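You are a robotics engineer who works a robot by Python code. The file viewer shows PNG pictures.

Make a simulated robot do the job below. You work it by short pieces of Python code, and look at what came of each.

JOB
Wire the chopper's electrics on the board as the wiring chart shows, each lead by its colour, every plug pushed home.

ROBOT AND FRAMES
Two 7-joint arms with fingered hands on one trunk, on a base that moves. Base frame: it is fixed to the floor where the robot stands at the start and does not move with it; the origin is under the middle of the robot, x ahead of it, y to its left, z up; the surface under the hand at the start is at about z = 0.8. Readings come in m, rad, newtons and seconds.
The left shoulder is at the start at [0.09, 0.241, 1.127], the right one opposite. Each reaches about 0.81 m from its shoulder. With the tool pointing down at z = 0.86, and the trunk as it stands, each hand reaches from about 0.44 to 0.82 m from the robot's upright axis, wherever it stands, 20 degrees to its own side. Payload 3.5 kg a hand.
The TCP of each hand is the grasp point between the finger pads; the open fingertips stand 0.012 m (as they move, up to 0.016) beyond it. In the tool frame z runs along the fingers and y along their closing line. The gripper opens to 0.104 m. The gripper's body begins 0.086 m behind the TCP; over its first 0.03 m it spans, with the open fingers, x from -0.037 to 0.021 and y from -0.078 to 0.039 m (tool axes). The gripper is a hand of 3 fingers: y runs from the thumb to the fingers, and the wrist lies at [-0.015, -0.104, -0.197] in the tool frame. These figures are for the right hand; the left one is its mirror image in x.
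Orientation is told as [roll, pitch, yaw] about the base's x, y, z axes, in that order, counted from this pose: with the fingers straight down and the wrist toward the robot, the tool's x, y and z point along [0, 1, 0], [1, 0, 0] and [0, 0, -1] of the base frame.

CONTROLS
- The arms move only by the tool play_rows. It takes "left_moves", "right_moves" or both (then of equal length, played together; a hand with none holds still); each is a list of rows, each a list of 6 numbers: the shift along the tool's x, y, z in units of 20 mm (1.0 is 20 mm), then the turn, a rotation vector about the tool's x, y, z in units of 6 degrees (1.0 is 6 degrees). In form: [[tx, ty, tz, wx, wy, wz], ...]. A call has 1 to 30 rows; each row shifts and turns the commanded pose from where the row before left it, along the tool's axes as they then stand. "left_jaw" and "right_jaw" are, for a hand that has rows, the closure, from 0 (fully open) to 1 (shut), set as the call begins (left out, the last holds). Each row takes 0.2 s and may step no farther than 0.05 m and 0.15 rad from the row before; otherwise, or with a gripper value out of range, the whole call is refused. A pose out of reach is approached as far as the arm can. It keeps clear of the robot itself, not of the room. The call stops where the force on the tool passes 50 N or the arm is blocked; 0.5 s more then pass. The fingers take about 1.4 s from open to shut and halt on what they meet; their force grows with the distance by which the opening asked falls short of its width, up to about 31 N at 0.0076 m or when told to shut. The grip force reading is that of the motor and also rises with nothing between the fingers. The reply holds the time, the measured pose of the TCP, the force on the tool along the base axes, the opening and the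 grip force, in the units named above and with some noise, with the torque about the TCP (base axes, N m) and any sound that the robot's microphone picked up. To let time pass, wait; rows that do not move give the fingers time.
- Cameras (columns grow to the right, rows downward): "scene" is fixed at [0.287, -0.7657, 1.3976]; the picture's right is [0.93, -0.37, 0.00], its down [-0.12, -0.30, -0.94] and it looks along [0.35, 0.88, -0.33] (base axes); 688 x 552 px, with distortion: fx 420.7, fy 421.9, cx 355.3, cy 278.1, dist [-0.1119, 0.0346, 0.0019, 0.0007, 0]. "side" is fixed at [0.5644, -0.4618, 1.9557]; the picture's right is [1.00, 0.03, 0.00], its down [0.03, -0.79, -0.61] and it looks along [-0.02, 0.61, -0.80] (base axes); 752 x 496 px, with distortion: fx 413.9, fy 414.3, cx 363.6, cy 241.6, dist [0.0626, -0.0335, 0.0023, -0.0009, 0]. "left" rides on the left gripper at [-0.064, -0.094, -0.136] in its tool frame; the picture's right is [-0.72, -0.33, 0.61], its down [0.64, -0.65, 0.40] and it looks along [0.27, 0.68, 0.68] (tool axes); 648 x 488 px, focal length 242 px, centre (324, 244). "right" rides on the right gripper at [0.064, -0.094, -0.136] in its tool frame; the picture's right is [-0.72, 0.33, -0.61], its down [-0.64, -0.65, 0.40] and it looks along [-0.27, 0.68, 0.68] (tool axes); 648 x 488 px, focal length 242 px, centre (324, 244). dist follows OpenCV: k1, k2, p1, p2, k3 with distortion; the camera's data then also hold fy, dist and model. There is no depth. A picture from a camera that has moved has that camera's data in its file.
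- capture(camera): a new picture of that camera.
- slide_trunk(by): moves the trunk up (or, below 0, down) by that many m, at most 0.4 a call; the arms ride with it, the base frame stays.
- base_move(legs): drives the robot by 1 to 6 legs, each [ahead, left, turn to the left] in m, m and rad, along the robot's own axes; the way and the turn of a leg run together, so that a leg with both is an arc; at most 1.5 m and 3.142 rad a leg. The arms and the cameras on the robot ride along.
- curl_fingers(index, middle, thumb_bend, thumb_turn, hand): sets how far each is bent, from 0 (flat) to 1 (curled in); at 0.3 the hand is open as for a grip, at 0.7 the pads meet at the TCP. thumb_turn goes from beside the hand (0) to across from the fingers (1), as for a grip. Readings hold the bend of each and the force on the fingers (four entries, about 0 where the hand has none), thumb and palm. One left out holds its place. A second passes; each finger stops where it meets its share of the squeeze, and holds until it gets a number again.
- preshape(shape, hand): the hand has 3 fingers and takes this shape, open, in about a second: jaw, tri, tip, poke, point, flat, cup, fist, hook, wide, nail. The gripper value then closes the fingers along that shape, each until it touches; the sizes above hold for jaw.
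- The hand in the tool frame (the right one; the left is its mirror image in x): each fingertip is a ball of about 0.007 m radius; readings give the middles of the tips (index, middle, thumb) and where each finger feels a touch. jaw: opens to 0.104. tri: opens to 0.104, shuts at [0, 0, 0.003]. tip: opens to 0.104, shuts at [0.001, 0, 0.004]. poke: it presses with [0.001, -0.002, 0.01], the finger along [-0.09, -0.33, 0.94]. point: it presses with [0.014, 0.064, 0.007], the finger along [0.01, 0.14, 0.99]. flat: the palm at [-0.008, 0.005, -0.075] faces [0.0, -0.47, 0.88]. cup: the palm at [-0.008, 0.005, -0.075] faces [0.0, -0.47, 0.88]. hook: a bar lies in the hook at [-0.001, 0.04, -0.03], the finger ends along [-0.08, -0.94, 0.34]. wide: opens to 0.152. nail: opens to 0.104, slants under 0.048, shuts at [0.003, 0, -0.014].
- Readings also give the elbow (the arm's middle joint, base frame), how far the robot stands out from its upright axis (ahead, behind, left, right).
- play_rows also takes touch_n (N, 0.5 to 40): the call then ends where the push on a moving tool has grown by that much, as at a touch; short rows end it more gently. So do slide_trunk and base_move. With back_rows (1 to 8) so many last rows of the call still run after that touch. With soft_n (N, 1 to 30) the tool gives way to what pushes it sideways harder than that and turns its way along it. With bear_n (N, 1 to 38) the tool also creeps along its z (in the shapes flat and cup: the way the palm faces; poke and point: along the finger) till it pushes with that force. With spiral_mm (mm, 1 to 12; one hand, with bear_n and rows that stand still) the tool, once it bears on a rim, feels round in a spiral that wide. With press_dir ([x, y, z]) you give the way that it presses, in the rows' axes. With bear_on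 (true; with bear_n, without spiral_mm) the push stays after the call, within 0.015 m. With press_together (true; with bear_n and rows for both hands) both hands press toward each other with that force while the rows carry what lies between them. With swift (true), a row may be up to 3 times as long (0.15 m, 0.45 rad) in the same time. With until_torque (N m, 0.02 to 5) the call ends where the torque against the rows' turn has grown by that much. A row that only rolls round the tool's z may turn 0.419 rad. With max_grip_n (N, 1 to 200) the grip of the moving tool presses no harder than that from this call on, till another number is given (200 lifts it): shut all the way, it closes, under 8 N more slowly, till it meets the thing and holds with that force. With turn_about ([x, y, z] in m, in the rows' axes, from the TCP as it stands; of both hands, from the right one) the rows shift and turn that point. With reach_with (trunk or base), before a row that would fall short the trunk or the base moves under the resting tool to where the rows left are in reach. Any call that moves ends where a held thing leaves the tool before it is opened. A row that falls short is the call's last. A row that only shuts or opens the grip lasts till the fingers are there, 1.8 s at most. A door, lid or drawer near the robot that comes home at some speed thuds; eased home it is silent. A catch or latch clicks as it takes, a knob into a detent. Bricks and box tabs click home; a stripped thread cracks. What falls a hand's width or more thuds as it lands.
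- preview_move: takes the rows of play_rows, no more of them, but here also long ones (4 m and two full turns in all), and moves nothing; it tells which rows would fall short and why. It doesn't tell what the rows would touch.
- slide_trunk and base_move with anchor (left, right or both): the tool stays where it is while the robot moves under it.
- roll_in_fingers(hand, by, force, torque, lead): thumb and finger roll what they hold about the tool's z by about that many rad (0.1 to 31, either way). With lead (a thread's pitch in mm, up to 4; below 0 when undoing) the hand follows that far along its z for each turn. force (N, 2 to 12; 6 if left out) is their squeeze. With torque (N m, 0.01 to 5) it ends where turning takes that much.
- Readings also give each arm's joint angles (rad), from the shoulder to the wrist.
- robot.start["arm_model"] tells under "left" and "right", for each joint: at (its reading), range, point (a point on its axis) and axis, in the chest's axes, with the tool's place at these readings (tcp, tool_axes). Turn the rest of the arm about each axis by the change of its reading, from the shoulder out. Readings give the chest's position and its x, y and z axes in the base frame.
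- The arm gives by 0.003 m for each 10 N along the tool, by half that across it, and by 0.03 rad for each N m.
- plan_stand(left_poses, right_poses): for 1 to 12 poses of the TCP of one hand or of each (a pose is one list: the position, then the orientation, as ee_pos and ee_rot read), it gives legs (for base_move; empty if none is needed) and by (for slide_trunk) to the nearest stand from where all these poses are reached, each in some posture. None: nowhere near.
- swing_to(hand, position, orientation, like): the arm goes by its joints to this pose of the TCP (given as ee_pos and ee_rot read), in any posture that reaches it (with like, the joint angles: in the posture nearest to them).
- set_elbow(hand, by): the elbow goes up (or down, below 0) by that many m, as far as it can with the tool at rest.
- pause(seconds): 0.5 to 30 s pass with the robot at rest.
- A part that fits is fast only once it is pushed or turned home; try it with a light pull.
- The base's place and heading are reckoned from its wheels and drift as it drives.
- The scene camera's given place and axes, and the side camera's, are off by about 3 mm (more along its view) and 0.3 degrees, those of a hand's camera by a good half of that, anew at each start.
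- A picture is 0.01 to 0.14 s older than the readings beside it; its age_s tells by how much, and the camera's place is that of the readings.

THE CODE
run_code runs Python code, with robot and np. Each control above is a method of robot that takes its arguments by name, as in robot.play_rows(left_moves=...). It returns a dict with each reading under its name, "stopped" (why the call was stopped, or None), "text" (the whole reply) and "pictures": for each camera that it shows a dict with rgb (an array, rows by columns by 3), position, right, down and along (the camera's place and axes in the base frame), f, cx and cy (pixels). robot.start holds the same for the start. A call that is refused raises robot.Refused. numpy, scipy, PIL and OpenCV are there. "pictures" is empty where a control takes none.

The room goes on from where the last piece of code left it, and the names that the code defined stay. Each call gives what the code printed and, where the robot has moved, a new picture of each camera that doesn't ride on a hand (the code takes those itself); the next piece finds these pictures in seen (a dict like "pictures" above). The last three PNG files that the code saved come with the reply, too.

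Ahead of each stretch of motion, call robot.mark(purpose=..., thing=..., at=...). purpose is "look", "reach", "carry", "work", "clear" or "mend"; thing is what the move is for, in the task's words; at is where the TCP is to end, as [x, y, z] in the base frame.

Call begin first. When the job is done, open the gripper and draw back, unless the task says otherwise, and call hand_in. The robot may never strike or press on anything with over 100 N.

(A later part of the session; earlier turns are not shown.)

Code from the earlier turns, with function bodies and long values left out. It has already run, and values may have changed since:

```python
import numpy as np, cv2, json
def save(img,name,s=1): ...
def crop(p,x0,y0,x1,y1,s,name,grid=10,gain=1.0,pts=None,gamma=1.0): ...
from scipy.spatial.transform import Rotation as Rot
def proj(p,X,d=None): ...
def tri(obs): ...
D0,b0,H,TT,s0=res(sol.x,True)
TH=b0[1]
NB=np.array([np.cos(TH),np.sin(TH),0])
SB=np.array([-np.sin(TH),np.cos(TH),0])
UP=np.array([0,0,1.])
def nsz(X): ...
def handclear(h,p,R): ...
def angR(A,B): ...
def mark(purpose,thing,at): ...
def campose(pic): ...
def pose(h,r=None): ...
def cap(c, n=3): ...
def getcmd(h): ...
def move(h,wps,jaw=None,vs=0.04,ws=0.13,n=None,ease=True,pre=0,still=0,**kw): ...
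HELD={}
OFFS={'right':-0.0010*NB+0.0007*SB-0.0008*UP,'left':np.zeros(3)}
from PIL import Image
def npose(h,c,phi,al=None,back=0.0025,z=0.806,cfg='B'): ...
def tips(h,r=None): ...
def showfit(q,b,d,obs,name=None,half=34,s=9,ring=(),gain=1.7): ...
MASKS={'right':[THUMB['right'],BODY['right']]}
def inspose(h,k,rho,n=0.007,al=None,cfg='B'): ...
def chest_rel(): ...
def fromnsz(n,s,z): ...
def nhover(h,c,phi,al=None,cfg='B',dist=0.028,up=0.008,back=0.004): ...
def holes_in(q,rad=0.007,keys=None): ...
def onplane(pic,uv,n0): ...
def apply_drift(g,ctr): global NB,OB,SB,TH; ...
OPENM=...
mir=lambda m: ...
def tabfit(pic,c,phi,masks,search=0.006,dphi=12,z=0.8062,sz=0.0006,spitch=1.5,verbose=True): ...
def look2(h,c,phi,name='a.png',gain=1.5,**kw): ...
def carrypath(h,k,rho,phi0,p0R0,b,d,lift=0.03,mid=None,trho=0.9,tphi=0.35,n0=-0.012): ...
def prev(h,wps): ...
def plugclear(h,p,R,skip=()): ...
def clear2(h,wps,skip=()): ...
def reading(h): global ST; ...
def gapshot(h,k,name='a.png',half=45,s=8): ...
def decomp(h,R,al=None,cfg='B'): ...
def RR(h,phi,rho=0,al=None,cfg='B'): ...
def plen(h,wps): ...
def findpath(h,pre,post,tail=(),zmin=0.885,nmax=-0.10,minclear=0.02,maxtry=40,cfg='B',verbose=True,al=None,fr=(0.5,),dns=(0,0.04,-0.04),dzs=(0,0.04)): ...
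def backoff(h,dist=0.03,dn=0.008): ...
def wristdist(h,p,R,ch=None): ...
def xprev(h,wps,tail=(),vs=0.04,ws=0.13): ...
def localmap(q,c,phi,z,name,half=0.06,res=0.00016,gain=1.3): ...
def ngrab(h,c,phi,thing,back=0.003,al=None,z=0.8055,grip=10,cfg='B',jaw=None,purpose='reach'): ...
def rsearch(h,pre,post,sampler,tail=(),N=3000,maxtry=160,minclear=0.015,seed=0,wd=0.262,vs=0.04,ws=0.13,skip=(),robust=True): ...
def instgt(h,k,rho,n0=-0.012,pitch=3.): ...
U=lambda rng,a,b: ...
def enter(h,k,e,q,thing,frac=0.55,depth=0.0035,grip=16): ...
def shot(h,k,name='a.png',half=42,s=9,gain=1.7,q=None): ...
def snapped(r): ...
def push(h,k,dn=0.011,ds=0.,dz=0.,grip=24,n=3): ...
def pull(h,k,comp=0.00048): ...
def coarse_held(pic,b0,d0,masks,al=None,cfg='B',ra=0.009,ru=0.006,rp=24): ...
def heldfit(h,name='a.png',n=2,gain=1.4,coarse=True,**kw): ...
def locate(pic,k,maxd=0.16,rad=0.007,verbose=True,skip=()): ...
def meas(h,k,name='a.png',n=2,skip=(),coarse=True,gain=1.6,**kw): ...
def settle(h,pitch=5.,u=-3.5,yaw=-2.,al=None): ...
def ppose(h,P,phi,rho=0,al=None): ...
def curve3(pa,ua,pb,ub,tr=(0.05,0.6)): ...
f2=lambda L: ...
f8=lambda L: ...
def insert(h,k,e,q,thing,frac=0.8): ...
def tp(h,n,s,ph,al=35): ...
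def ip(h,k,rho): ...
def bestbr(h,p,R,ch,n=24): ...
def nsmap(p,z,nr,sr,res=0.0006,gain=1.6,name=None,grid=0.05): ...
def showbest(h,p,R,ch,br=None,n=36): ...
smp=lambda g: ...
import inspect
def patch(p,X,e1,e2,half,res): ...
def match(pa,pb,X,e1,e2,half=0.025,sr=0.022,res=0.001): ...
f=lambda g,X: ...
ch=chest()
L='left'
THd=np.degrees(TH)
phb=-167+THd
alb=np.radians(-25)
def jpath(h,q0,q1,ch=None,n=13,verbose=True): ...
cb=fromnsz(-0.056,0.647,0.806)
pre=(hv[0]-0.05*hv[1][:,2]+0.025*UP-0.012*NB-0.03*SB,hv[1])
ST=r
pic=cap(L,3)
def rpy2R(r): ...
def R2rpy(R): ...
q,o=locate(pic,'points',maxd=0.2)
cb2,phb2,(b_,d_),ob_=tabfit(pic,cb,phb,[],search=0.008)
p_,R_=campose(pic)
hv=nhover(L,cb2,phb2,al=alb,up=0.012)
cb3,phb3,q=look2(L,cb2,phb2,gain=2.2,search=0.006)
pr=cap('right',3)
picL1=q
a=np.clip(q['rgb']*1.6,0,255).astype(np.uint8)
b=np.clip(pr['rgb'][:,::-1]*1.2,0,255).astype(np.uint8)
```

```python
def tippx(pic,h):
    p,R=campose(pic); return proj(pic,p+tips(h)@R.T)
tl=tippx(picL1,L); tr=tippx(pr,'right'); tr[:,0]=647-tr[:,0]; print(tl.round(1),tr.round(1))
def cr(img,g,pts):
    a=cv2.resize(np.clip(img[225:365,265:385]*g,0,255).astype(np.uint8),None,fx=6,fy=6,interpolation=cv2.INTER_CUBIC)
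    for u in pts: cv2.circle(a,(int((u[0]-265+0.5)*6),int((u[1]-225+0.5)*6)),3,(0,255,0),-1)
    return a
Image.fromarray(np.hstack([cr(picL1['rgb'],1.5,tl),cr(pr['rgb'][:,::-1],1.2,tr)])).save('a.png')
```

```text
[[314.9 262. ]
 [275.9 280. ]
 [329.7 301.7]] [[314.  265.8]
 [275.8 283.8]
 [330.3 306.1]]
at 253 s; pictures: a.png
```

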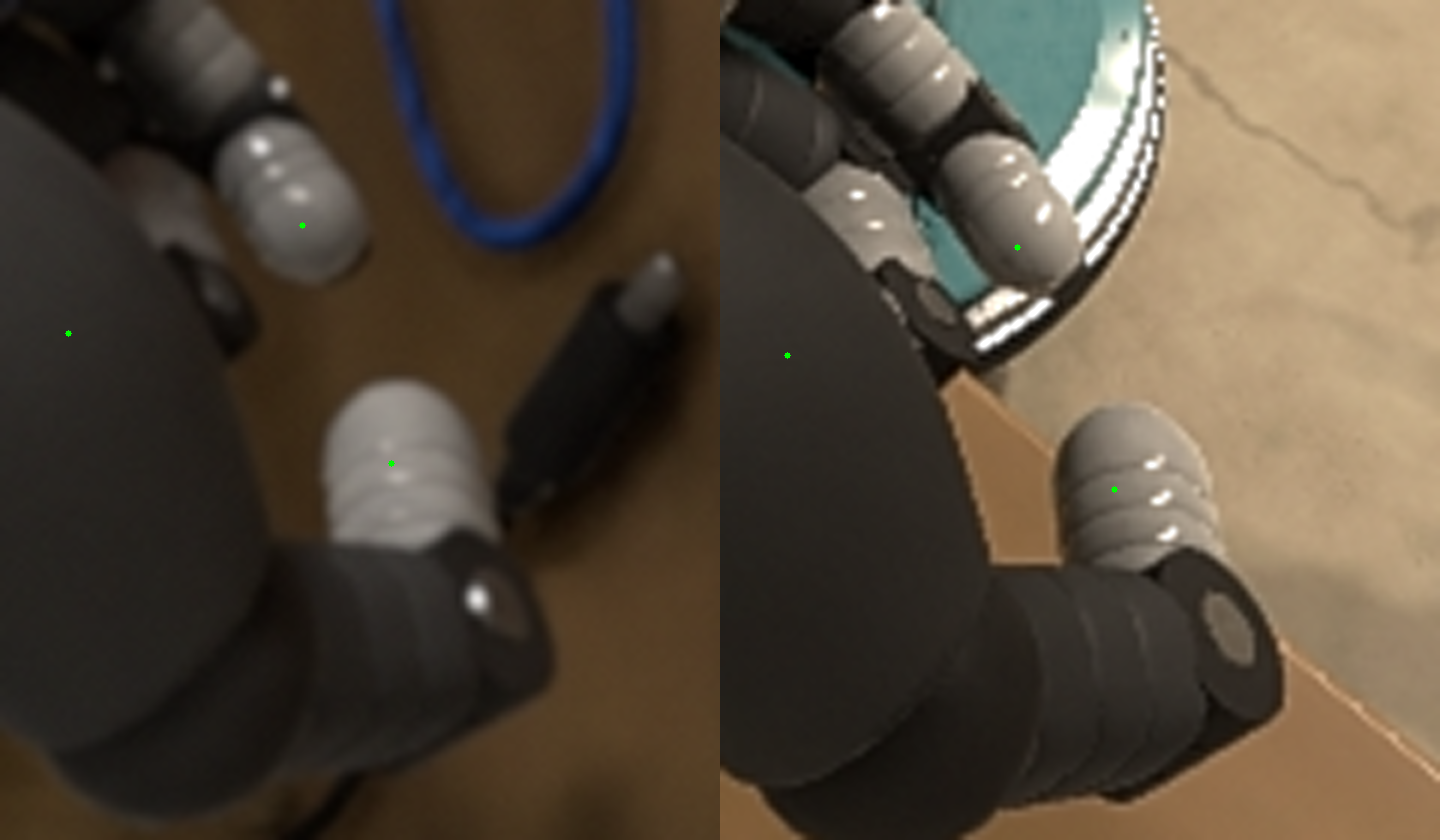

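```python
MASKS[L]=[m+[0,-3.5] for m in MASKS[L]]; OPENM[L]=OPENM[L]+[0,-3.5]
r=ngrab(L,cb3,phb3,'black lead',back=0.001,al=alb,z=0.8048)
heldfit(L,al=alb,gain=2.4); print(HELD[L],ST['left_fingertips'],ST['left_joint angles'])
```

```text
t 254.1 left pos [0.571, 0.6365, 0.7962] F(n,s,z) [ 0.2 -0.5  5.1] w 0.0211 gf 0.2 touch [[-6.1, 13.2, -7.5], None, [-7.6, -13.0, -8.5]] []
   ff [3.6, 0.0, 0.0, 0.0, 0.7, 0.0] pinch z 0.8077
t 255.4 left pos [0.5715, 0.6351, 0.7959] F(n,s,z) [ 0.9 -2.3  4.3] w 0.0113 gf 10.0 touch [[-3.0, 7.2, -11.5], None, [-2.0, -5.6, -14.2]] []
   ff [8.4, 0.1, 0.0, 0.0, 6.2, 0.0] tips [[-2.3, 11.5, -15.2], [-3.2, -12.2, -16.7]]
ball [-22.7   0.3 -22.2] yaw 1.5 (prior 1.8) pitch 4.6 lever 20.5 u -3.5 dy 0.1 n 32 mad 0.27 
(array([-0.02273073,  0.00027035, -0.02216996]), array([-0.86961359,  0.02614508, -0.4930402 ])) [[-0.0023, 0.0115, -0.0152], [0.0087, -0.0039, -0.051], [-0.0032, -0.0122, -0.0167]] [0.85, 0.773, -0.051, 0.894, 1.354, -1.426, -1.927]
at 255 s; pictures: scene, side, a.png
```

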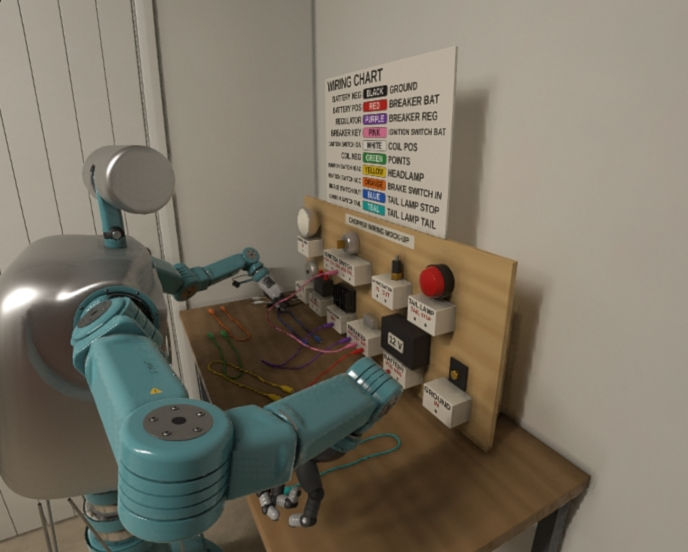

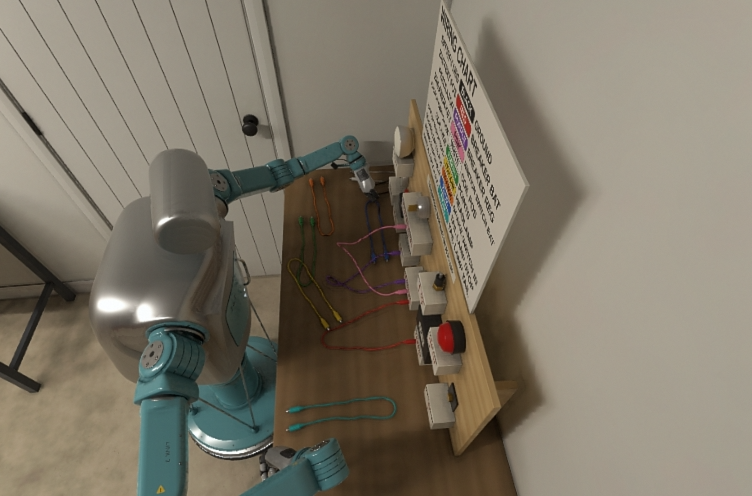

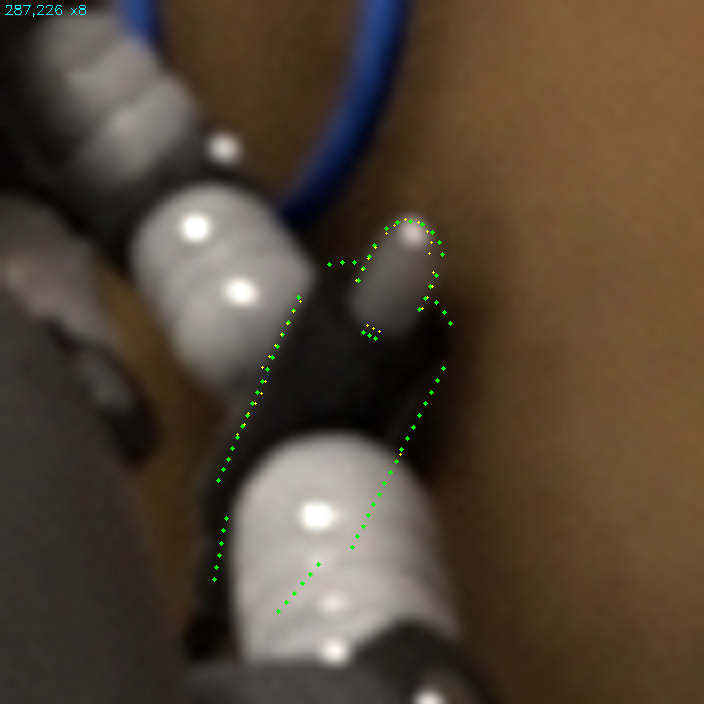

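```python
def lp(n,s,z,ph,al=-25,rho=0,h='left'): return ppose(h,fromnsz(n,s,z),ph+np.degrees(TH),rho,np.radians(al))
p0,Ra=getcmd(L)
w1=[(p0+0.012*UP-0.004*NB,Ra),lp(-0.13,0.648,0.86,-170),lp(-0.24,0.645,0.95,-175),lp(-0.28,0.61,1.12,-178),lp(-0.27,0.54,1.27,-178)]
print(prev(L,w1),clear2(L,w1))
for x in w1[1:]+[lp(-0.27,0.3,1.28,-178),lp(-0.25,0.1,1.28,-178),lp(-0.22,-0.02,1.25,-178),lp(-0.22,-0.02,1.1,-178),lp(-0.26,-0.02,0.95,-178),lp(-0.28,-0.02,0.81,-178)]:
    print(nsz(x[0])[0].round(2),showbest(L,*x,ch,-1),'wd %.2f'%wristdist(L,*x))
w2=[lp(-0.27,0.3,1.28,-178),lp(-0.22,-0.02,1.25,-178),lp(-0.22,-0.02,1.1,-178),lp(-0.28,-0.02,0.82,-178)]
print(prev(L,w1+w2))
```

```text
(True, 'every row is in reach', 13) [(0, 99), (13, 99), (32, 99), (48, 99), (49, 99), (47, 99), (46, 99), (37, 99), (36, 99), (38, 99), (43, 99), (51, 99), (61, 99), (74, 99), (89, 99), (106, 99), (121, 99), (129, 99)]
[-0.12  0.65  0.85] 0.36 q[0.5, 1.0, 0.1, 1.3, 1.6, -1.5, -1.8] elb[-0.47, 0.65, 0.99] hc51 wd 0.49
[-0.23  0.65  0.94] 0.25 q[0.8, 1.9, -0.9, 1.7, 2.6, -1.0, -2.1] elb[-0.57, 0.69, 1.2] hc37 wd 0.42
[-0.27  0.61  1.11] 0.42 q[1.3, 1.9, -0.7, 1.8, 2.4, -1.5, -1.6] elb[-0.6, 0.68, 1.19] hc59 wd 0.41
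[-0.26  0.54  1.26] 0.32 q[0.3, 1.9, 0.6, 1.6, 2.5, -1.7, -1.2] elb[-0.54, 0.67, 1.25] hc129 wd 0.45
[-0.26  0.3   1.27] 0.49 q[2.4, 0.9, -1.1, 1.9, 2.1, -1.5, -0.3] elb[-0.38, 0.61, 1.27] hc295 wd 0.39
[-0.24  0.1   1.27] 0.58 q[2.4, 0.3, -1.1, 1.6, 1.8, -1.4, -0.1] elb[-0.31, 0.44, 1.31] hc290 wd 0.44
[-0.21 -0.02  1.24] 0.34 q[2.5, -0.1, -1.5, 1.3, 2.0, -1.1, -0.2] elb[-0.33, 0.35, 1.34] hc237 wd 0.50
[-0.21 -0.02  1.09] 0.39 q[2.4, -0.0, -1.7, 1.7, 1.6, -0.8, 0.2] elb[-0.29, 0.36, 1.3] hc206 wd 0.43
[-0.25 -0.02  0.94] 0.35 q[1.8, -0.1, -1.6, 1.9, 0.9, -1.1, 0.5] elb[-0.24, 0.35, 1.14] hc145 wd 0.38
[-0.27 -0.02  0.8 ] 0.38 q[1.2, -0.0, -1.6, 1.8, 0.4, -1.2, 0.2] elb[-0.3, 0.36, 0.96] hc5 wd 0.40
(True, 'every row is in reach', 30)
at 255 s; pictures: scene, side
```

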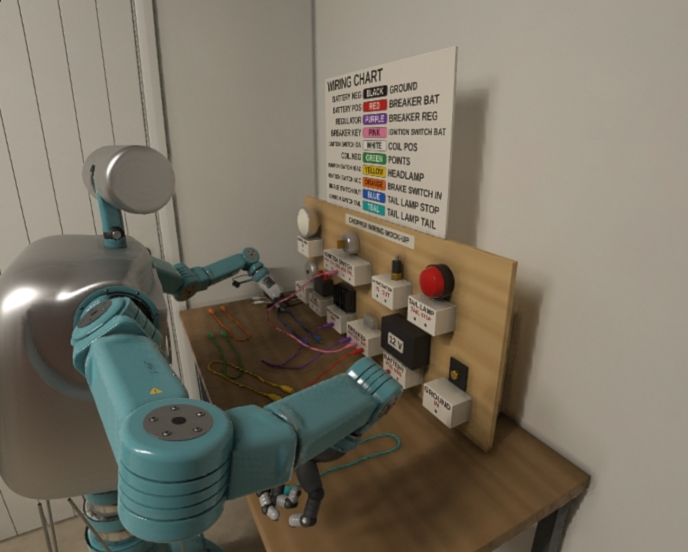

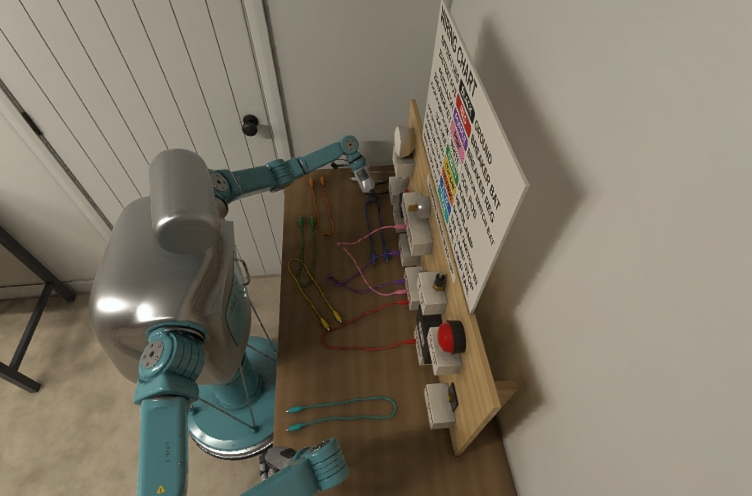

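```python
w1=[(p0+0.012*UP-0.004*NB,Ra),lp(-0.13,0.64,0.86,-170),lp(-0.235,0.61,0.95,-175),lp(-0.275,0.575,1.12,-178),lp(-0.27,0.52,1.27,-178)]
ok=xprev(L,w1,vs=0.035); print(ok)
if ok[0]:
    mark('carry','black lead',w1[-1][0]); move(L,w1,vs=0.035,max_grip_n=10); print(ST['left_joint angles'])
    ps_=cap('side'); pc_=cap('scene'); pic=cap(L,2)
    crop(ps_,230,40,430,290,4,'a.png',gain=1.7,grid=20); crop(pc_,150,110,380,380,4,'b.png',gain=1.7,grid=20); save(np.clip(pic['rgb']*1.6,0,255).astype(np.uint8),'c.png',2)
```

```text
(True, 'every row is in reach', 19)
t 259.7 left pos [0.3737, 0.4868, 1.2601] F(n,s,z) [ 0.5 -0.8 -0.2] w 0.008 gf 4.3 touch [[-1.6, 5.7, -12.6], None, [-3.5, -6.6, -13.0]] []
[0.119, 1.871, 0.925, 1.62, 2.466, -1.681, -1.089]
at 260 s; pictures: scene, side, a.png, b.png, c.png
```

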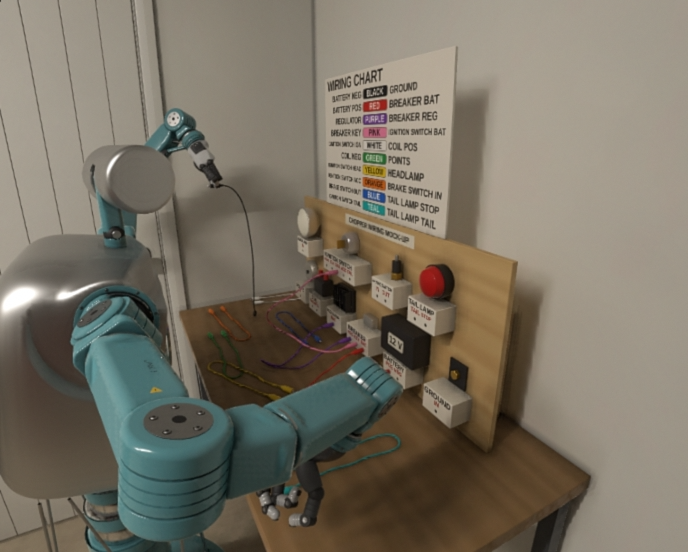

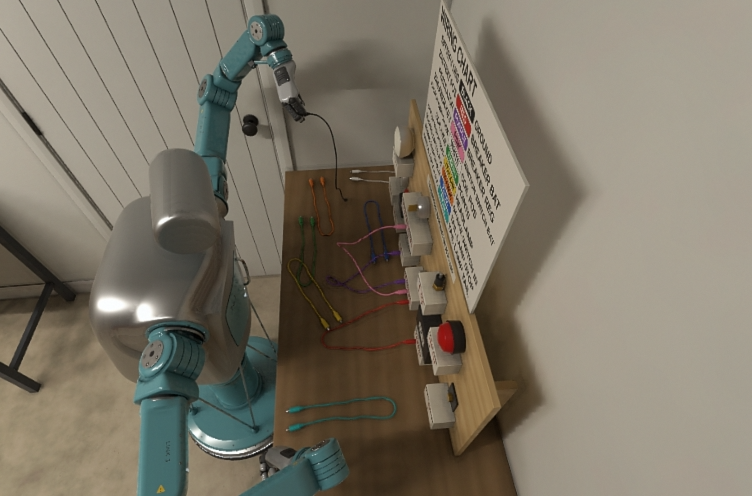

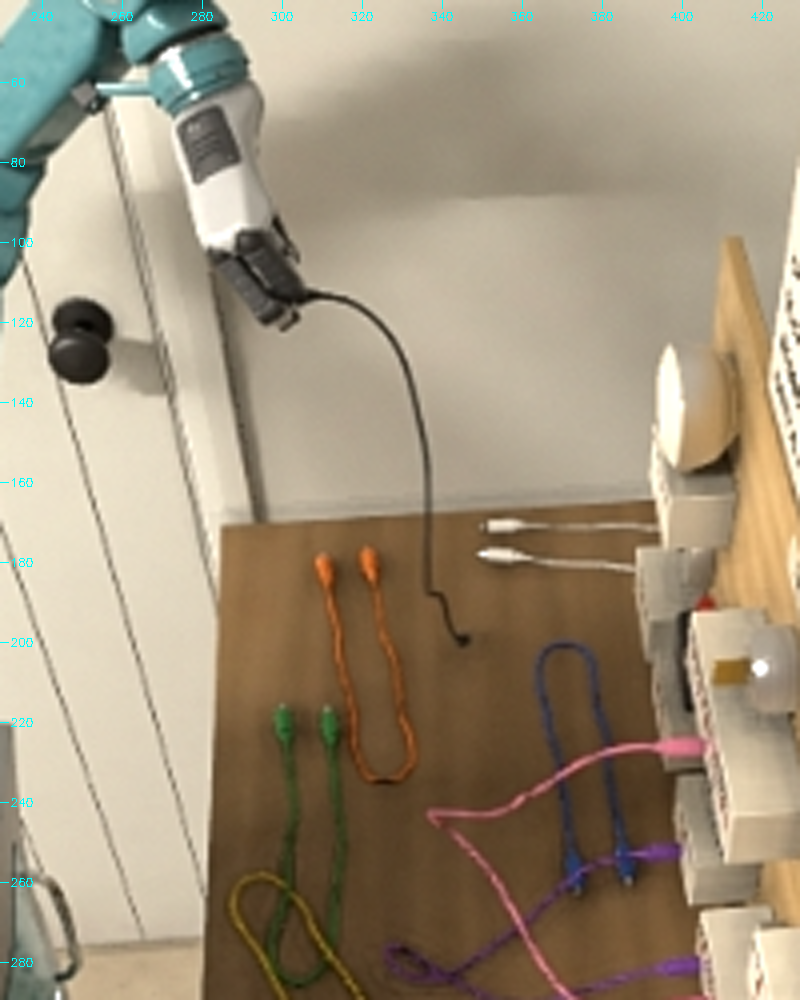

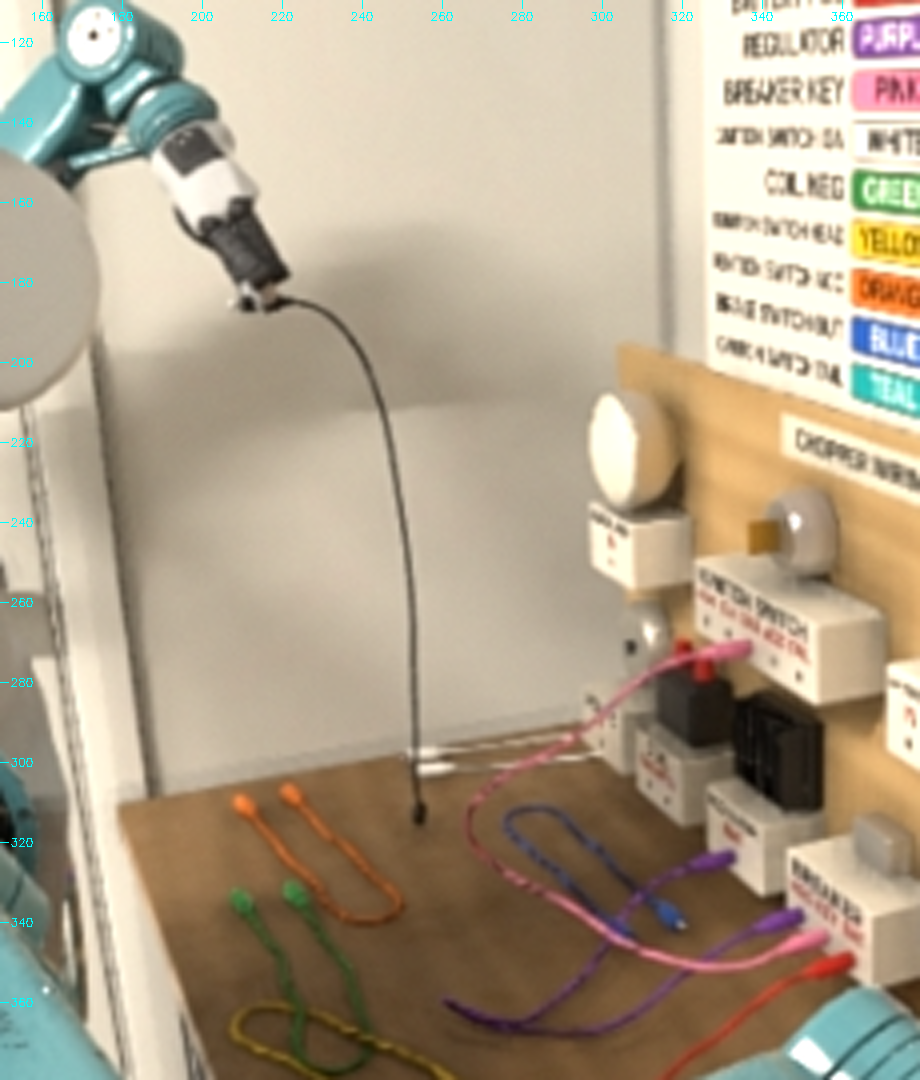

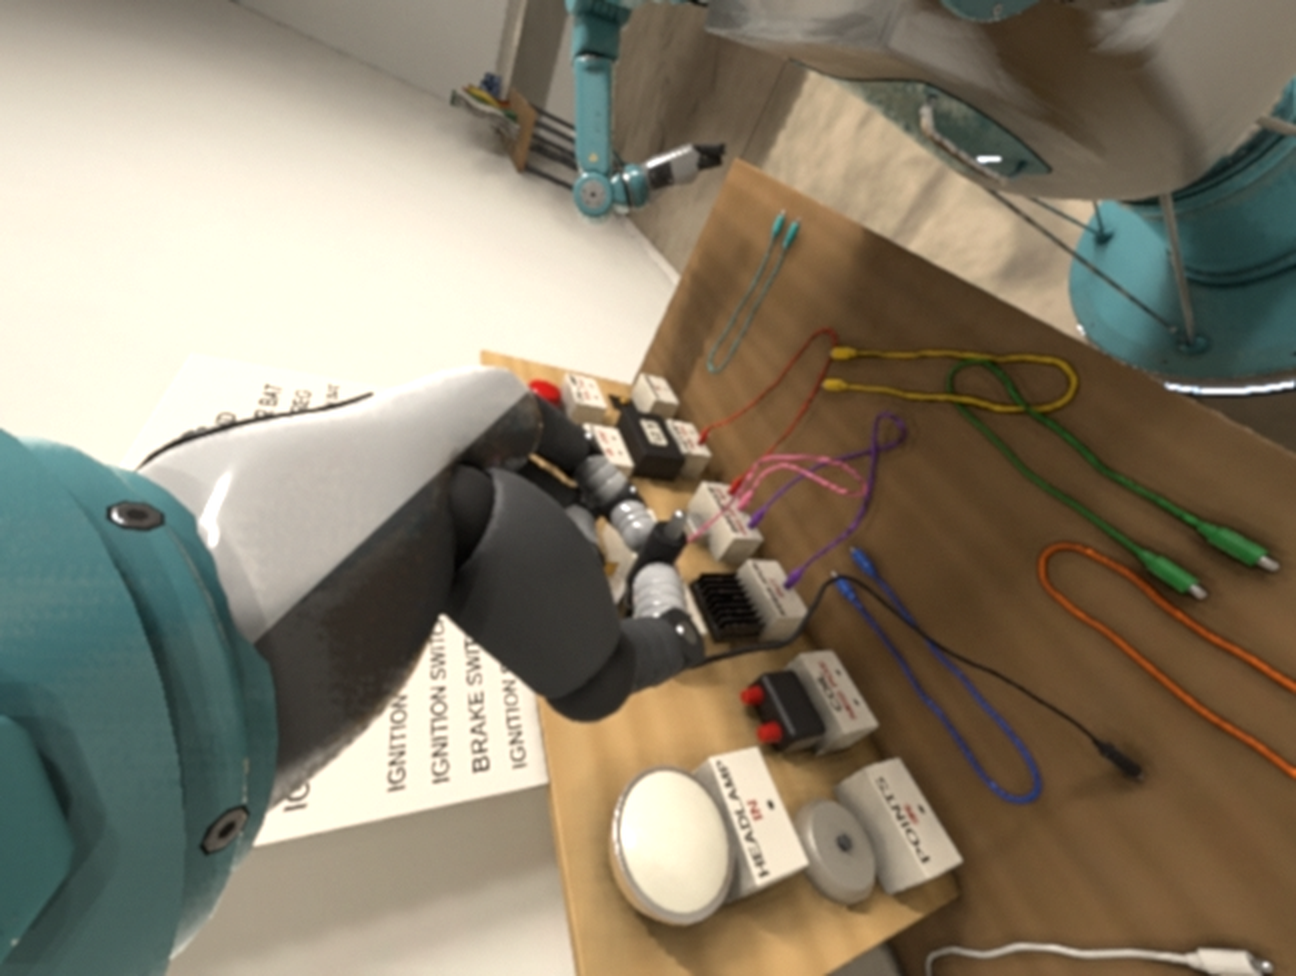

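```python
for nm,ob in (('twin',[(ps_,(345.2,199.2)),(pc_,(254.3,312.8)),(pic,(560.5,381))]),('kink',[(ps_,(337.5,187.5)),(pic,(419,288))])):
    t=tri(ob); print(nm,t, nsz(t[0] if isinstance(t,tuple) else t))
Rr='right'
for n_,s_ in((-0.28,-0.04),(-0.12,-0.03)):
    for ph in range(-180,180,30):
        x=tp(Rr,n_,s_,ph)[1]; print(n_,s_,ph,'+',showbest(Rr,*x,ch,1),'| -',showbest(Rr,*x,ch,-1)[:50])
for k,rho in(('ground',0),('ground',30),('ground',60),('bat_neg',30),('bat_neg',45),('t_stop',30),('t_stop',60),('t_tail',-24),('i_acc',70),('i_tail',70)):
    x=inspose(Rr,k,rho); print(k,rho,'+',showbest(Rr,*x,ch,1),'| -',showbest(Rr,*x,ch,-1)[:50])
```

```text
twin [0.461734   0.60079389 0.8188701 ] [[-0.16226121  0.62347214  0.8188701 ]]
kink [0.4541544  0.43714902 1.04582386] [[-0.18875168  0.46180782  1.04582386]]
-0.28 -0.04 -180 + 0.73 q[1.4, 0.9, -1.6, 1.7, -1.0, 1.2, 2.3] elb[-0.36, -0.31, 1.05] hc1 | - 0.67 q[1.4, 0.9, -1.6, 1.7, 2.2, -1.2, -0.9] elb[-
-0.28 -0.04 -150 + 0.55 q[1.6, 0.6, -2.0, 1.5, -0.8, 1.4, 1.9] elb[-0.29, -0.25, 1.08] hc1 | - 0.55 q[1.6, 0.6, -2.0, 1.5, 2.3, -1.4, -1.2] elb[-
-0.28 -0.04 -120 + 0.41 q[1.7, 0.4, -2.1, 1.5, -1.0, 1.6, 1.7] elb[-0.26, -0.19, 1.09] hc1 | - 0.41 q[1.7, 0.4, -2.1, 1.5, 2.2, -1.6, -1.5] elb[-
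-0.28 -0.04 -90 + 0.32 q[1.7, 0.3, -2.1, 1.6, -1.1, 1.7, 1.5] elb[-0.25, -0.14, 1.1] hc1 | - 0.32 q[1.7, 0.3, -2.1, 1.6, 2.0, -1.7, -1.7] elb[-
-0.28 -0.04 -60 + 0.31 q[1.8, 0.1, -2.2, 1.8, -1.3, 1.7, 1.3] elb[-0.24, -0.11, 1.11] hc1 | - 0.31 q[1.8, 0.1, -2.2, 1.8, 1.8, -1.7, -1.8] elb[-
-0.28 -0.04 -30 + 0.22 q[1.8, 0.0, -2.3, 2.1, -1.6, 1.7, 1.2] elb[-0.24, -0.08, 1.13] hc1 | - 0.22 q[1.8, 0.0, -2.3, 2.1, 1.5, -1.7, -1.9] elb[-
-0.28 -0.04 0 + 0.03 q[1.9, -0.0, -2.5, 2.3, -2.0, 1.7, 1.2] elb[-0.24, -0.06, 1.14] hc1 | - 0.03 q[1.9, -0.0, -2.5, 2.3, 1.2, -1.7, -2.0] elb[
-0.28 -0.04 30 + none | - none
-0.28 -0.04 60 + none | - none
-0.28 -0.04 90 + 0.17 q[-0.3, 1.0, -0.2, 2.4, -2.6, 0.7, -2.1] elb[-0.59, -0.35, 0.98] hc1 | - 0.17 q[-0.2, 0.1, 0.3, 2.4, 0.8, -1.4, 0.2] elb[-0
-0.28 -0.04 120 + 0.24 q[-0.9, 2.2, 0.1, 2.2, 1.5, 0.3, 0.5] elb[-0.36, -0.32, 1.19] hc1 | - 0.42 q[1.1, 1.4, -1.6, 2.2, 1.6, -0.3, 0.1] elb[-0
-0.28 -0.04 150 + 0.47 q[1.7, 1.1, -2.1, 1.9, -0.8, 0.7, 2.4] elb[-0.4, -0.35, 1.1] hc1 | - 0.69 q[1.0, 1.2, -1.2, 1.9, 2.0, -0.9, -0.5] elb[-
-0.12 -0.03 -180 + -0.09 q[1.4, -0.2, 1.5, 0.5, 2.2, 2.0, 1.5] elb[-0.26, -0.07, 1.03] hc-18 | - -0.09 q[1.4, -0.2, 1.5, 0.5, -0.9, -2.0, -1.7] elb
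-0.12 -0.03 -150 + none | - none
-0.12 -0.03 -120 + none | - none
-0.12 -0.03 -90 + none | - none
-0.12 -0.03 -60 + 0.24 q[1.7, -0.1, -2.3, 1.0, -1.3, 1.8, 0.7] elb[-0.24, -0.05, 1.1] hc1 | - 0.24 q[1.7, -0.1, -2.3, 1.0, 1.8, -1.8, -2.5] elb[
-0.12 -0.03 -30 + 0.25 q[1.8, 0.1, -2.2, 1.5, -1.8, 1.8, 0.6] elb[-0.24, -0.09, 1.11] hc1 | - 0.25 q[1.8, 0.1, -2.2, 1.5, 1.4, -1.8, -2.5] elb[-
-0.12 -0.03 0 + 0.26 q[1.8, 0.2, -2.3, 1.9, -2.2, 1.6, 0.5] elb[-0.24, -0.14, 1.13] hc1 | - 0.26 q[1.8, 0.2, -2.3, 1.9, 1.0, -1.6, -2.7] elb[-
-0.12 -0.03 30 + 0.20 q[0.2, 0.1, -0.4, 2.1, 2.7, 1.5, -1.6] elb[-0.51, -0.11, 0.83] hc1 | - 0.33 q[0.6, 0.6, -0.9, 2.1, -0.2, -1.7, 2.2] elb[-
-0.12 -0.03 60 + none | - 0.47 q[1.4, 1.0, -1.9, 2.1, 0.1, -1.0, 2.5] elb[-0
-0.12 -0.03 90 + 0.59 q[0.4, 0.8, -0.5, 1.9, -2.3, 0.9, -2.3] elb[-0.46, -0.3, 0.92] hc1 | - 0.66 q[1.3, 1.1, -1.6, 1.9, 0.6, -0.4, 1.5] elb[-0
-0.12 -0.03 120 + 0.32 q[1.8, 0.9, -2.2, 1.6, -0.3, 0.4, 2.4] elb[-0.33, -0.31, 1.12] hc1 | - 0.73 q[0.7, 0.8, -0.6, 1.6, 1.5, -1.0, -0.0] elb[-
-0.12 -0.03 150 + 0.20 q[1.3, 0.7, -1.4, 1.1, -0.9, 1.2, 2.4] elb[-0.32, -0.27, 1.03] hc1 | - 0.20 q[1.3, 0.7, -1.4, 1.1, 2.3, -1.2, -0.7] elb[-
ground 0 + 0.44 q[1.7, 0.7, -2.0, 1.7, -2.4, 1.6, -0.1] elb[-0.29, -0.25, 1.11] hc8 | - 0.24 q[0.7, 0.3, -0.4, 1.7, -0.4, -1.8, 2.0] elb[-
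ground 30 + 0.64 q[1.8, 0.9, -1.9, 1.7, -2.2, 1.1, -0.2] elb[-0.33, -0.31, 1.12] hc8 | - 0.42 q[1.0, 0.8, -0.8, 1.7, 0.6, -1.5, 2.6] elb[-0
ground 60 + 0.86 q[1.4, 1.1, -1.5, 1.6, -1.8, 0.8, -0.5] elb[-0.38, -0.34, 1.07] hc9 | - 0.61 q[0.8, 0.8, -0.4, 1.6, 1.0, -1.3, 2.4] elb[-0
bat_neg 30 + 0.64 q[1.7, 0.5, -1.9, 1.7, -2.2, 1.3, 0.1] elb[-0.27, -0.22, 1.12] hc8 | - 0.27 q[1.1, 0.4, -0.9, 1.7, 0.4, -1.7, 2.7] elb[-0
bat_neg 45 + 0.64 q[1.5, 0.7, -1.5, 1.7, -2.2, 1.2, -0.0] elb[-0.3, -0.26, 1.06] hc8 | - 0.35 q[0.9, 0.4, -0.6, 1.7, 0.4, -1.7, 2.6] elb[-0
t_stop 30 + 0.57 q[2.1, 0.8, -1.8, 1.8, -1.8, 1.4, -0.3] elb[-0.32, -0.28, 1.2] hc8 | - 0.22 q[1.7, 0.8, -1.3, 1.8, 1.1, -1.7, 2.8] elb[-0
t_stop 60 + 0.73 q[1.8, 1.0, -1.5, 1.7, -1.6, 1.2, -0.4] elb[-0.36, -0.33, 1.15] hc9 | - 0.30 q[1.3, 0.8, -0.7, 1.7, 1.2, -1.6, 2.7] elb[-0
t_tail -24 + 0.22 q[2.3, 0.1, -2.3, 1.6, -1.9, 1.8, -0.2] elb[-0.27, -0.11, 1.26] hc8 | - 0.16 q[1.0, -0.2, -0.4, 1.6, -1.2, -1.8, 1.4] elb[
i_acc 70 + 0.50 q[1.9, 0.1, -1.5, 1.4, -1.9, 1.1, 0.3] elb[-0.24, -0.09, 1.16] hc7 | - 0.22 q[2.1, 0.1, -1.8, 1.4, 1.5, -0.9, -2.8] elb[-
i_tail 70 + 0.62 q[1.9, 0.2, -1.6, 1.5, -1.8, 1.0, 0.3] elb[-0.24, -0.13, 1.17] hc9 | - 0.22 q[2.1, 0.2, -1.9, 1.5, 1.5, -0.8, -2.8] elb[-
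at 260 s; pictures: none, as the robot has not moved
```

```python
for nm,w in {
 'a':[lp(-0.28,0.49,1.40,-178,-25,20),lp(-0.28,0.36,1.48,-178,-25,45),lp(-0.27,0.18,1.46,-180,-25,45),lp(-0.25,0.03,1.36,175,-25,20),lp(-0.25,0.0,1.26,170,-25,0),lp(-0.26,-0.03,1.05,160,-20,0),lp(-0.29,-0.05,0.86,150,-15,0),lp(-0.29,-0.05,0.812,150,-15,0)],
 'b':[lp(-0.29,0.49,1.38,-170,-25,10),lp(-0.30,0.36,1.44,-160,-25,25),lp(-0.29,0.18,1.43,-165,-25,25),lp(-0.25,0.03,1.35,180,-25,15),lp(-0.25,0.0,1.26,175,-25,0),lp(-0.26,-0.03,1.05,170,-20,0),lp(-0.29,-0.05,0.86,165,-15,0),lp(-0.29,-0.05,0.812,165,-15,0)]}.items():
    print(nm,prev(L,w))
    for x in w: print('   ',nsz(x[0])[0].round(2),showbest(L,*x,ch,-1))
```

```text
a (False, 'left hand would fall short: row 4, 5, 6, 7, 8, 9, 10, 11, 13, 25, 26, 27, 28 (row 4: joint 2, 6 at its end (1 is at the shoulder); short by 0.016 m and 0.052 rad; another posture of the arm reaches the last pose; with reach_with the robot looks for a place from which the rows are in reach)', 28)
    [-0.27  0.49  1.39] 0.07 q[0.2, 2.5, 0.7, 1.1, 2.6, -1.9, -1.3] elb[-0.52, 0.56, 1.38] hc244
    [-0.27  0.37  1.47] none
    [-0.26  0.19  1.45] none
    [-0.24  0.03  1.35] none
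    [-0.24 -0.    1.25] 0.44 q[2.5, 0.0, -1.4, 1.4, 2.1, -1.1, -0.3] elb[-0.33, 0.38, 1.34] hc270
    [-0.25 -0.03  1.04] 0.39 q[2.0, -0.0, -1.5, 1.7, 1.6, -0.9, -0.2] elb[-0.25, 0.36, 1.21] hc239
    [-0.29 -0.05  0.85] 0.30 q[1.5, -0.1, -1.6, 1.6, 1.3, -0.9, -0.5] elb[-0.26, 0.34, 1.04] hc55
    [-0.29 -0.05  0.8 ] 0.30 q[1.2, -0.1, -1.5, 1.5, 1.2, -1.0, -0.6] elb[-0.28, 0.33, 0.99] hc7
b (False, 'left hand would fall short: row 5, 6, 7, 8, 9, 10, 11, 12, 27 (row 5: joint 2, 6 at its end (1 is at the shoulder); short by 0.012 m and 0.017 rad; another posture of the arm reaches the last pose; with reach_with the robot looks for a place from which the rows are in reach)', 27)
    [-0.28  0.49  1.37] 0.21 q[0.3, 2.3, 0.8, 1.3, 2.6, -1.8, -1.1] elb[-0.54, 0.6, 1.35] hc220
    [-0.29  0.37  1.43] none
    [-0.28  0.19  1.42] none
    [-0.24  0.03  1.34] 0.16 q[2.8, -0.2, -1.5, 0.7, 2.3, -1.6, -0.6] elb[-0.4, 0.29, 1.38] hc297
    [-0.24 -0.    1.25] 0.43 q[2.5, 0.0, -1.4, 1.4, 2.0, -1.1, -0.2] elb[-0.33, 0.37, 1.34] hc271
    [-0.25 -0.03  1.04] 0.37 q[2.0, -0.0, -1.5, 1.8, 1.5, -1.0, 0.0] elb[-0.25, 0.36, 1.21] hc245
    [-0.28 -0.05  0.85] 0.31 q[1.5, -0.1, -1.6, 1.7, 1.0, -1.0, -0.1] elb[-0.26, 0.34, 1.04] hc55
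    [-0.28 -0.05  0.8 ] 0.31 q[1.2, -0.1, -1.5, 1.6, 0.9, -1.0, -0.2] elb[-0.29, 0.34, 0.98] hc7
at 260 s; pictures: scene, side
```

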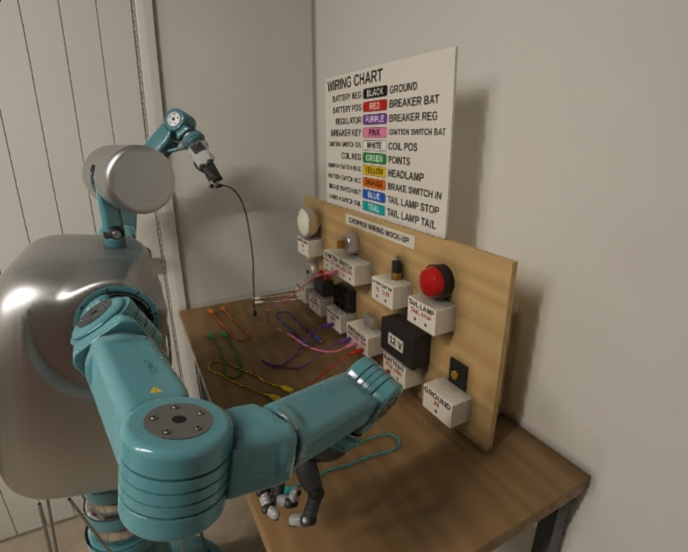

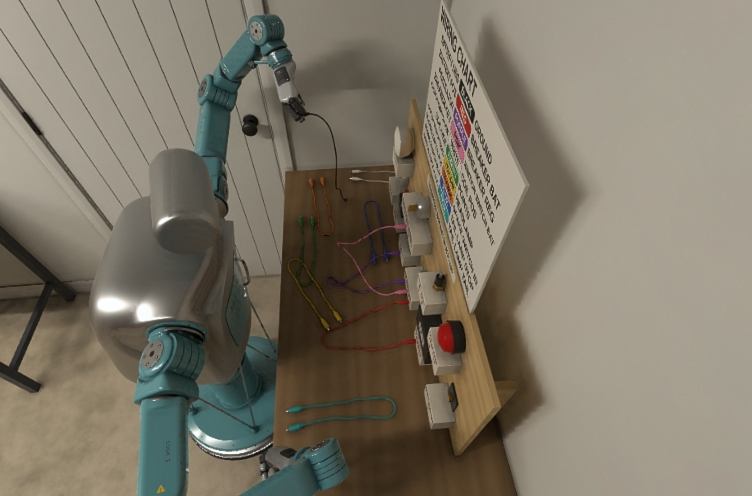

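```python
def tryw(w,h='left',br=-1,show_=True):
    ok=prev(h,w); print(ok[0],ok[1][:150],ok[2])
    if show_:
        for x in w: print('   ',nsz(x[0])[0].round(2),showbest(h,*x,ch,br))
    return ok[0]
for rho in(-25,-45):
    w=[lp(-0.28,0.49,1.39,-178,-25,rho*0.6),lp(-0.28,0.36,1.47,-178,-25,rho),lp(-0.27,0.18,1.45,-180,-25,rho),lp(-0.25,0.03,1.36,175,-25,rho*0.5),lp(-0.25,0.0,1.26,172,-25,0),lp(-0.26,-0.03,1.05,170,-20,0),lp(-0.28,-0.045,0.86,165,-15,0),lp(-0.28,-0.045,0.812,165,-15,0)]
    tryw(w)
```

```text
False left hand would fall short: row 11, 12, 13, 14, 15, 16, 17, 20, 21, 22, 23, 24, 25, 26, 27 (row 11: joint 2 at its end (1 is at the shoulder); short b 27
    [-0.27  0.49  1.38] 0.24 q[-0.1, 2.1, 1.3, 1.2, 2.6, -1.7, -0.9] elb[-0.49, 0.64, 1.29] hc137
    [-0.27  0.35  1.46] 0.36 q[2.6, 0.8, -1.0, 1.2, 2.3, -1.6, -0.4] elb[-0.4, 0.59, 1.31] hc245
    [-0.26  0.17  1.44] 0.54 q[2.4, 0.4, -0.8, 1.4, 1.9, -1.4, -0.1] elb[-0.33, 0.49, 1.32] hc317
    [-0.24  0.03  1.35] 0.47 q[2.5, 0.1, -1.2, 1.3, 2.0, -1.2, -0.2] elb[-0.33, 0.4, 1.34] hc299
    [-0.24 -0.    1.25] 0.43 q[2.5, 0.0, -1.4, 1.4, 2.0, -1.1, -0.3] elb[-0.33, 0.37, 1.34] hc271
    [-0.25 -0.03  1.04] 0.37 q[2.0, -0.0, -1.5, 1.8, 1.5, -1.0, 0.0] elb[-0.25, 0.36, 1.21] hc245
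    [-0.27 -0.05  0.85] 0.33 q[1.5, -0.1, -1.6, 1.7, 1.1, -0.9, -0.1] elb[-0.26, 0.34, 1.04] hc55
    [-0.27 -0.05  0.8 ] 0.33 q[1.2, -0.1, -1.5, 1.6, 0.9, -1.0, -0.2] elb[-0.28, 0.34, 0.98] hc7
False left hand would fall short: row 13, 14, 15, 16, 17, 18, 19, 20, 21, 22, 23, 24, 25, 26, 27, 28 (row 13: joint 2 at its end (1 is at the shoulder); sho 28
    [-0.27  0.48  1.38] 0.33 q[2.6, 1.2, -1.2, 1.3, 2.5, -1.7, -0.7] elb[-0.46, 0.66, 1.24] hc111
    [-0.27  0.35  1.46] 0.66 q[2.3, 0.9, -0.6, 1.5, 2.2, -1.3, -0.2] elb[-0.38, 0.62, 1.25] hc217
    [-0.26  0.17  1.44] 0.77 q[2.2, 0.5, -0.7, 1.7, 1.8, -1.1, 0.1] elb[-0.31, 0.53, 1.27] hc317
    [-0.24  0.02  1.35] 0.56 q[2.4, 0.2, -1.1, 1.5, 1.9, -1.1, -0.1] elb[-0.31, 0.43, 1.32] hc299
    [-0.24 -0.    1.25] 0.43 q[2.5, 0.0, -1.4, 1.4, 2.0, -1.1, -0.3] elb[-0.33, 0.37, 1.34] hc271
    [-0.25 -0.03  1.04] 0.37 q[2.0, -0.0, -1.5, 1.8, 1.5, -1.0, 0.0] elb[-0.25, 0.36, 1.21] hc245
    [-0.27 -0.05  0.85] 0.33 q[1.5, -0.1, -1.6, 1.7, 1.1, -0.9, -0.1] elb[-0.26, 0.34, 1.04] hc55
    [-0.27 -0.05  0.8 ] 0.33 q[1.2, -0.1, -1.5, 1.6, 0.9, -1.0, -0.2] elb[-0.28, 0.34, 0.98] hc7
at 260 s; pictures: scene, side
```

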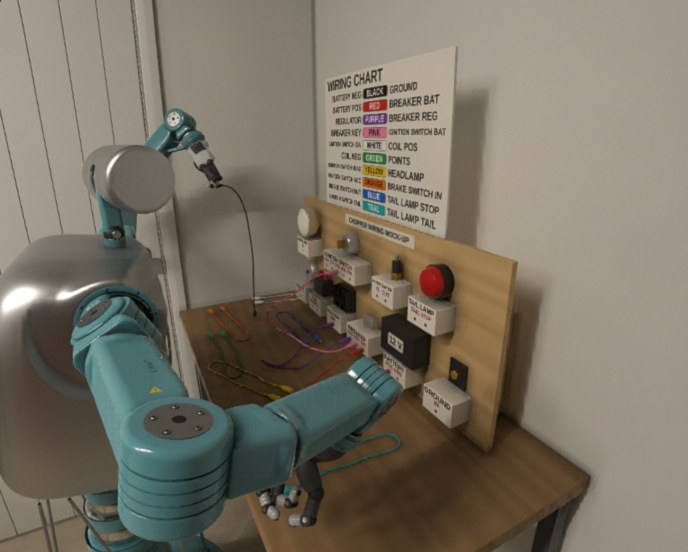

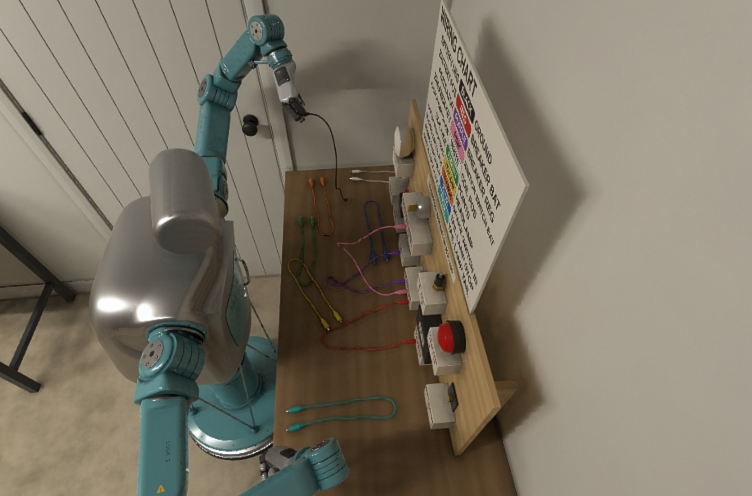

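```python
post=[lp(-0.25,0.0,1.30,172,-25,-5)]
tail=[lp(-0.26,-0.03,1.05,170,-20,0),lp(-0.28,-0.045,0.86,165,-15,0),lp(-0.28,-0.045,0.812,165,-15,0)]
def smp(g):
    return [lp(U(g,-0.30,-0.25),U(g,0.47,0.53),U(g,1.29,1.40),U(g,-200,-160),U(g,-45,-10),U(g,-70,-30)),
            lp(U(g,-0.30,-0.27),U(g,0.36,0.40),U(g,1.46,1.48),U(g,-200,-160),U(g,-45,-15),U(g,-75,-40)),
            lp(U(g,-0.29,-0.26),U(g,0.14,0.2),U(g,1.43,1.46),U(g,-195,-165),U(g,-40,-15),U(g,-60,-30))]
w=rsearch(L,[],post,smp,tail=tail,N=600,maxtry=200,vs=0.035)
if w: print(clear2(L,w))
```

```text
try 107 rows 26 [([-0.284, 0.5, 1.313], [-112.0, -71.0]), ([-0.268, 0.354, 1.464], [-126.0, -71.0]), ([-0.262, 0.164, 1.451], [-134.0, -60.0])]
[(149, 99), (139, 99), (122, 99), (105, 99), (92, 99), (83, 99), (78, 99), (81, 99), (96, 99), (114, 99), (137, 99), (164, 99), (198, 99), (238, 99), (278, 99), (307, 99), (304, 99), (300, 99), (300, 99), (300, 99), (300, 99), (300, 99), (300, 99), (297, 99), (288, 99)]
at 260 s; pictures: scene, side
```

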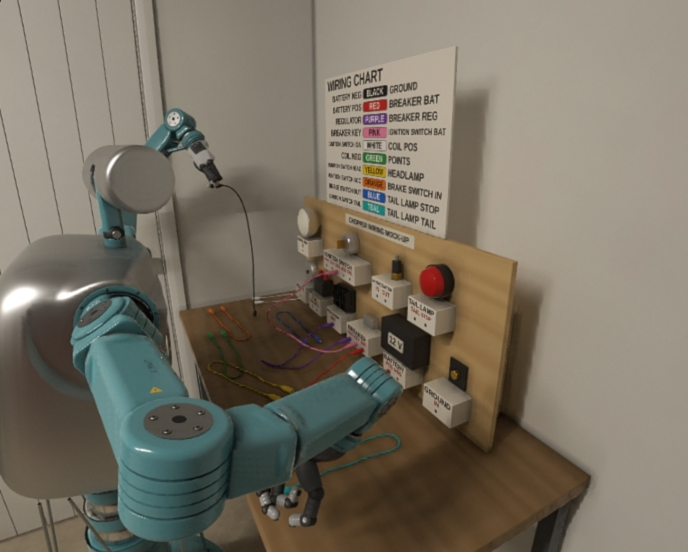

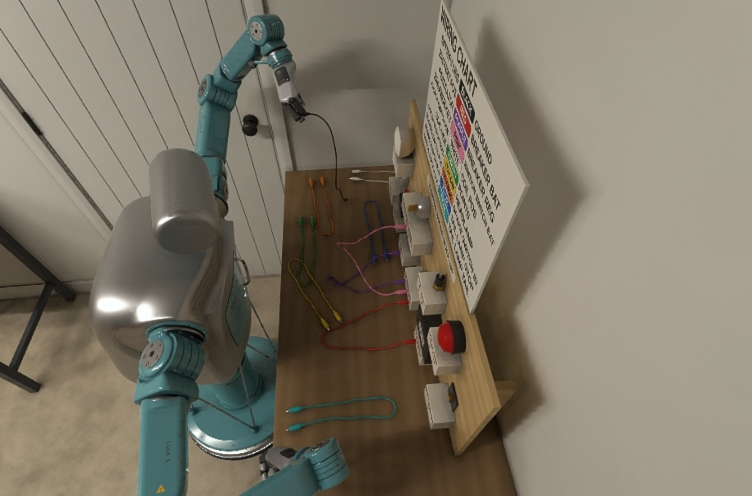

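```python
mark('carry','black lead',tail[-1][0]); move(L,w,vs=0.035,max_grip_n=10); print(ST['left_joint angles'])
ps_=cap('side'); pc_=cap('scene'); pic=cap(L,2)
crop(ps_,230,230,470,470,4,'a.png',gain=1.7,grid=20); crop(pc_,180,110,480,480,3,'b.png',gain=1.7,grid=20); save(np.clip(pic['rgb']*1.6,0,255).astype(np.uint8),'c.png',2)
```

```text
t 267.0 left pos [0.4564, -0.0308, 1.2873] F(n,s,z) [-0.4  0.2 -0.9] w 0.0081 gf 4.8 touch [[-1.6, 6.3, -11.7], None, [-1.9, -6.7, -11.0]] []
[2.417, -0.002, -1.176, 1.306, 1.902, -1.246, -0.271]
at 267 s; pictures: scene, side, a.png, b.png, c.png
```

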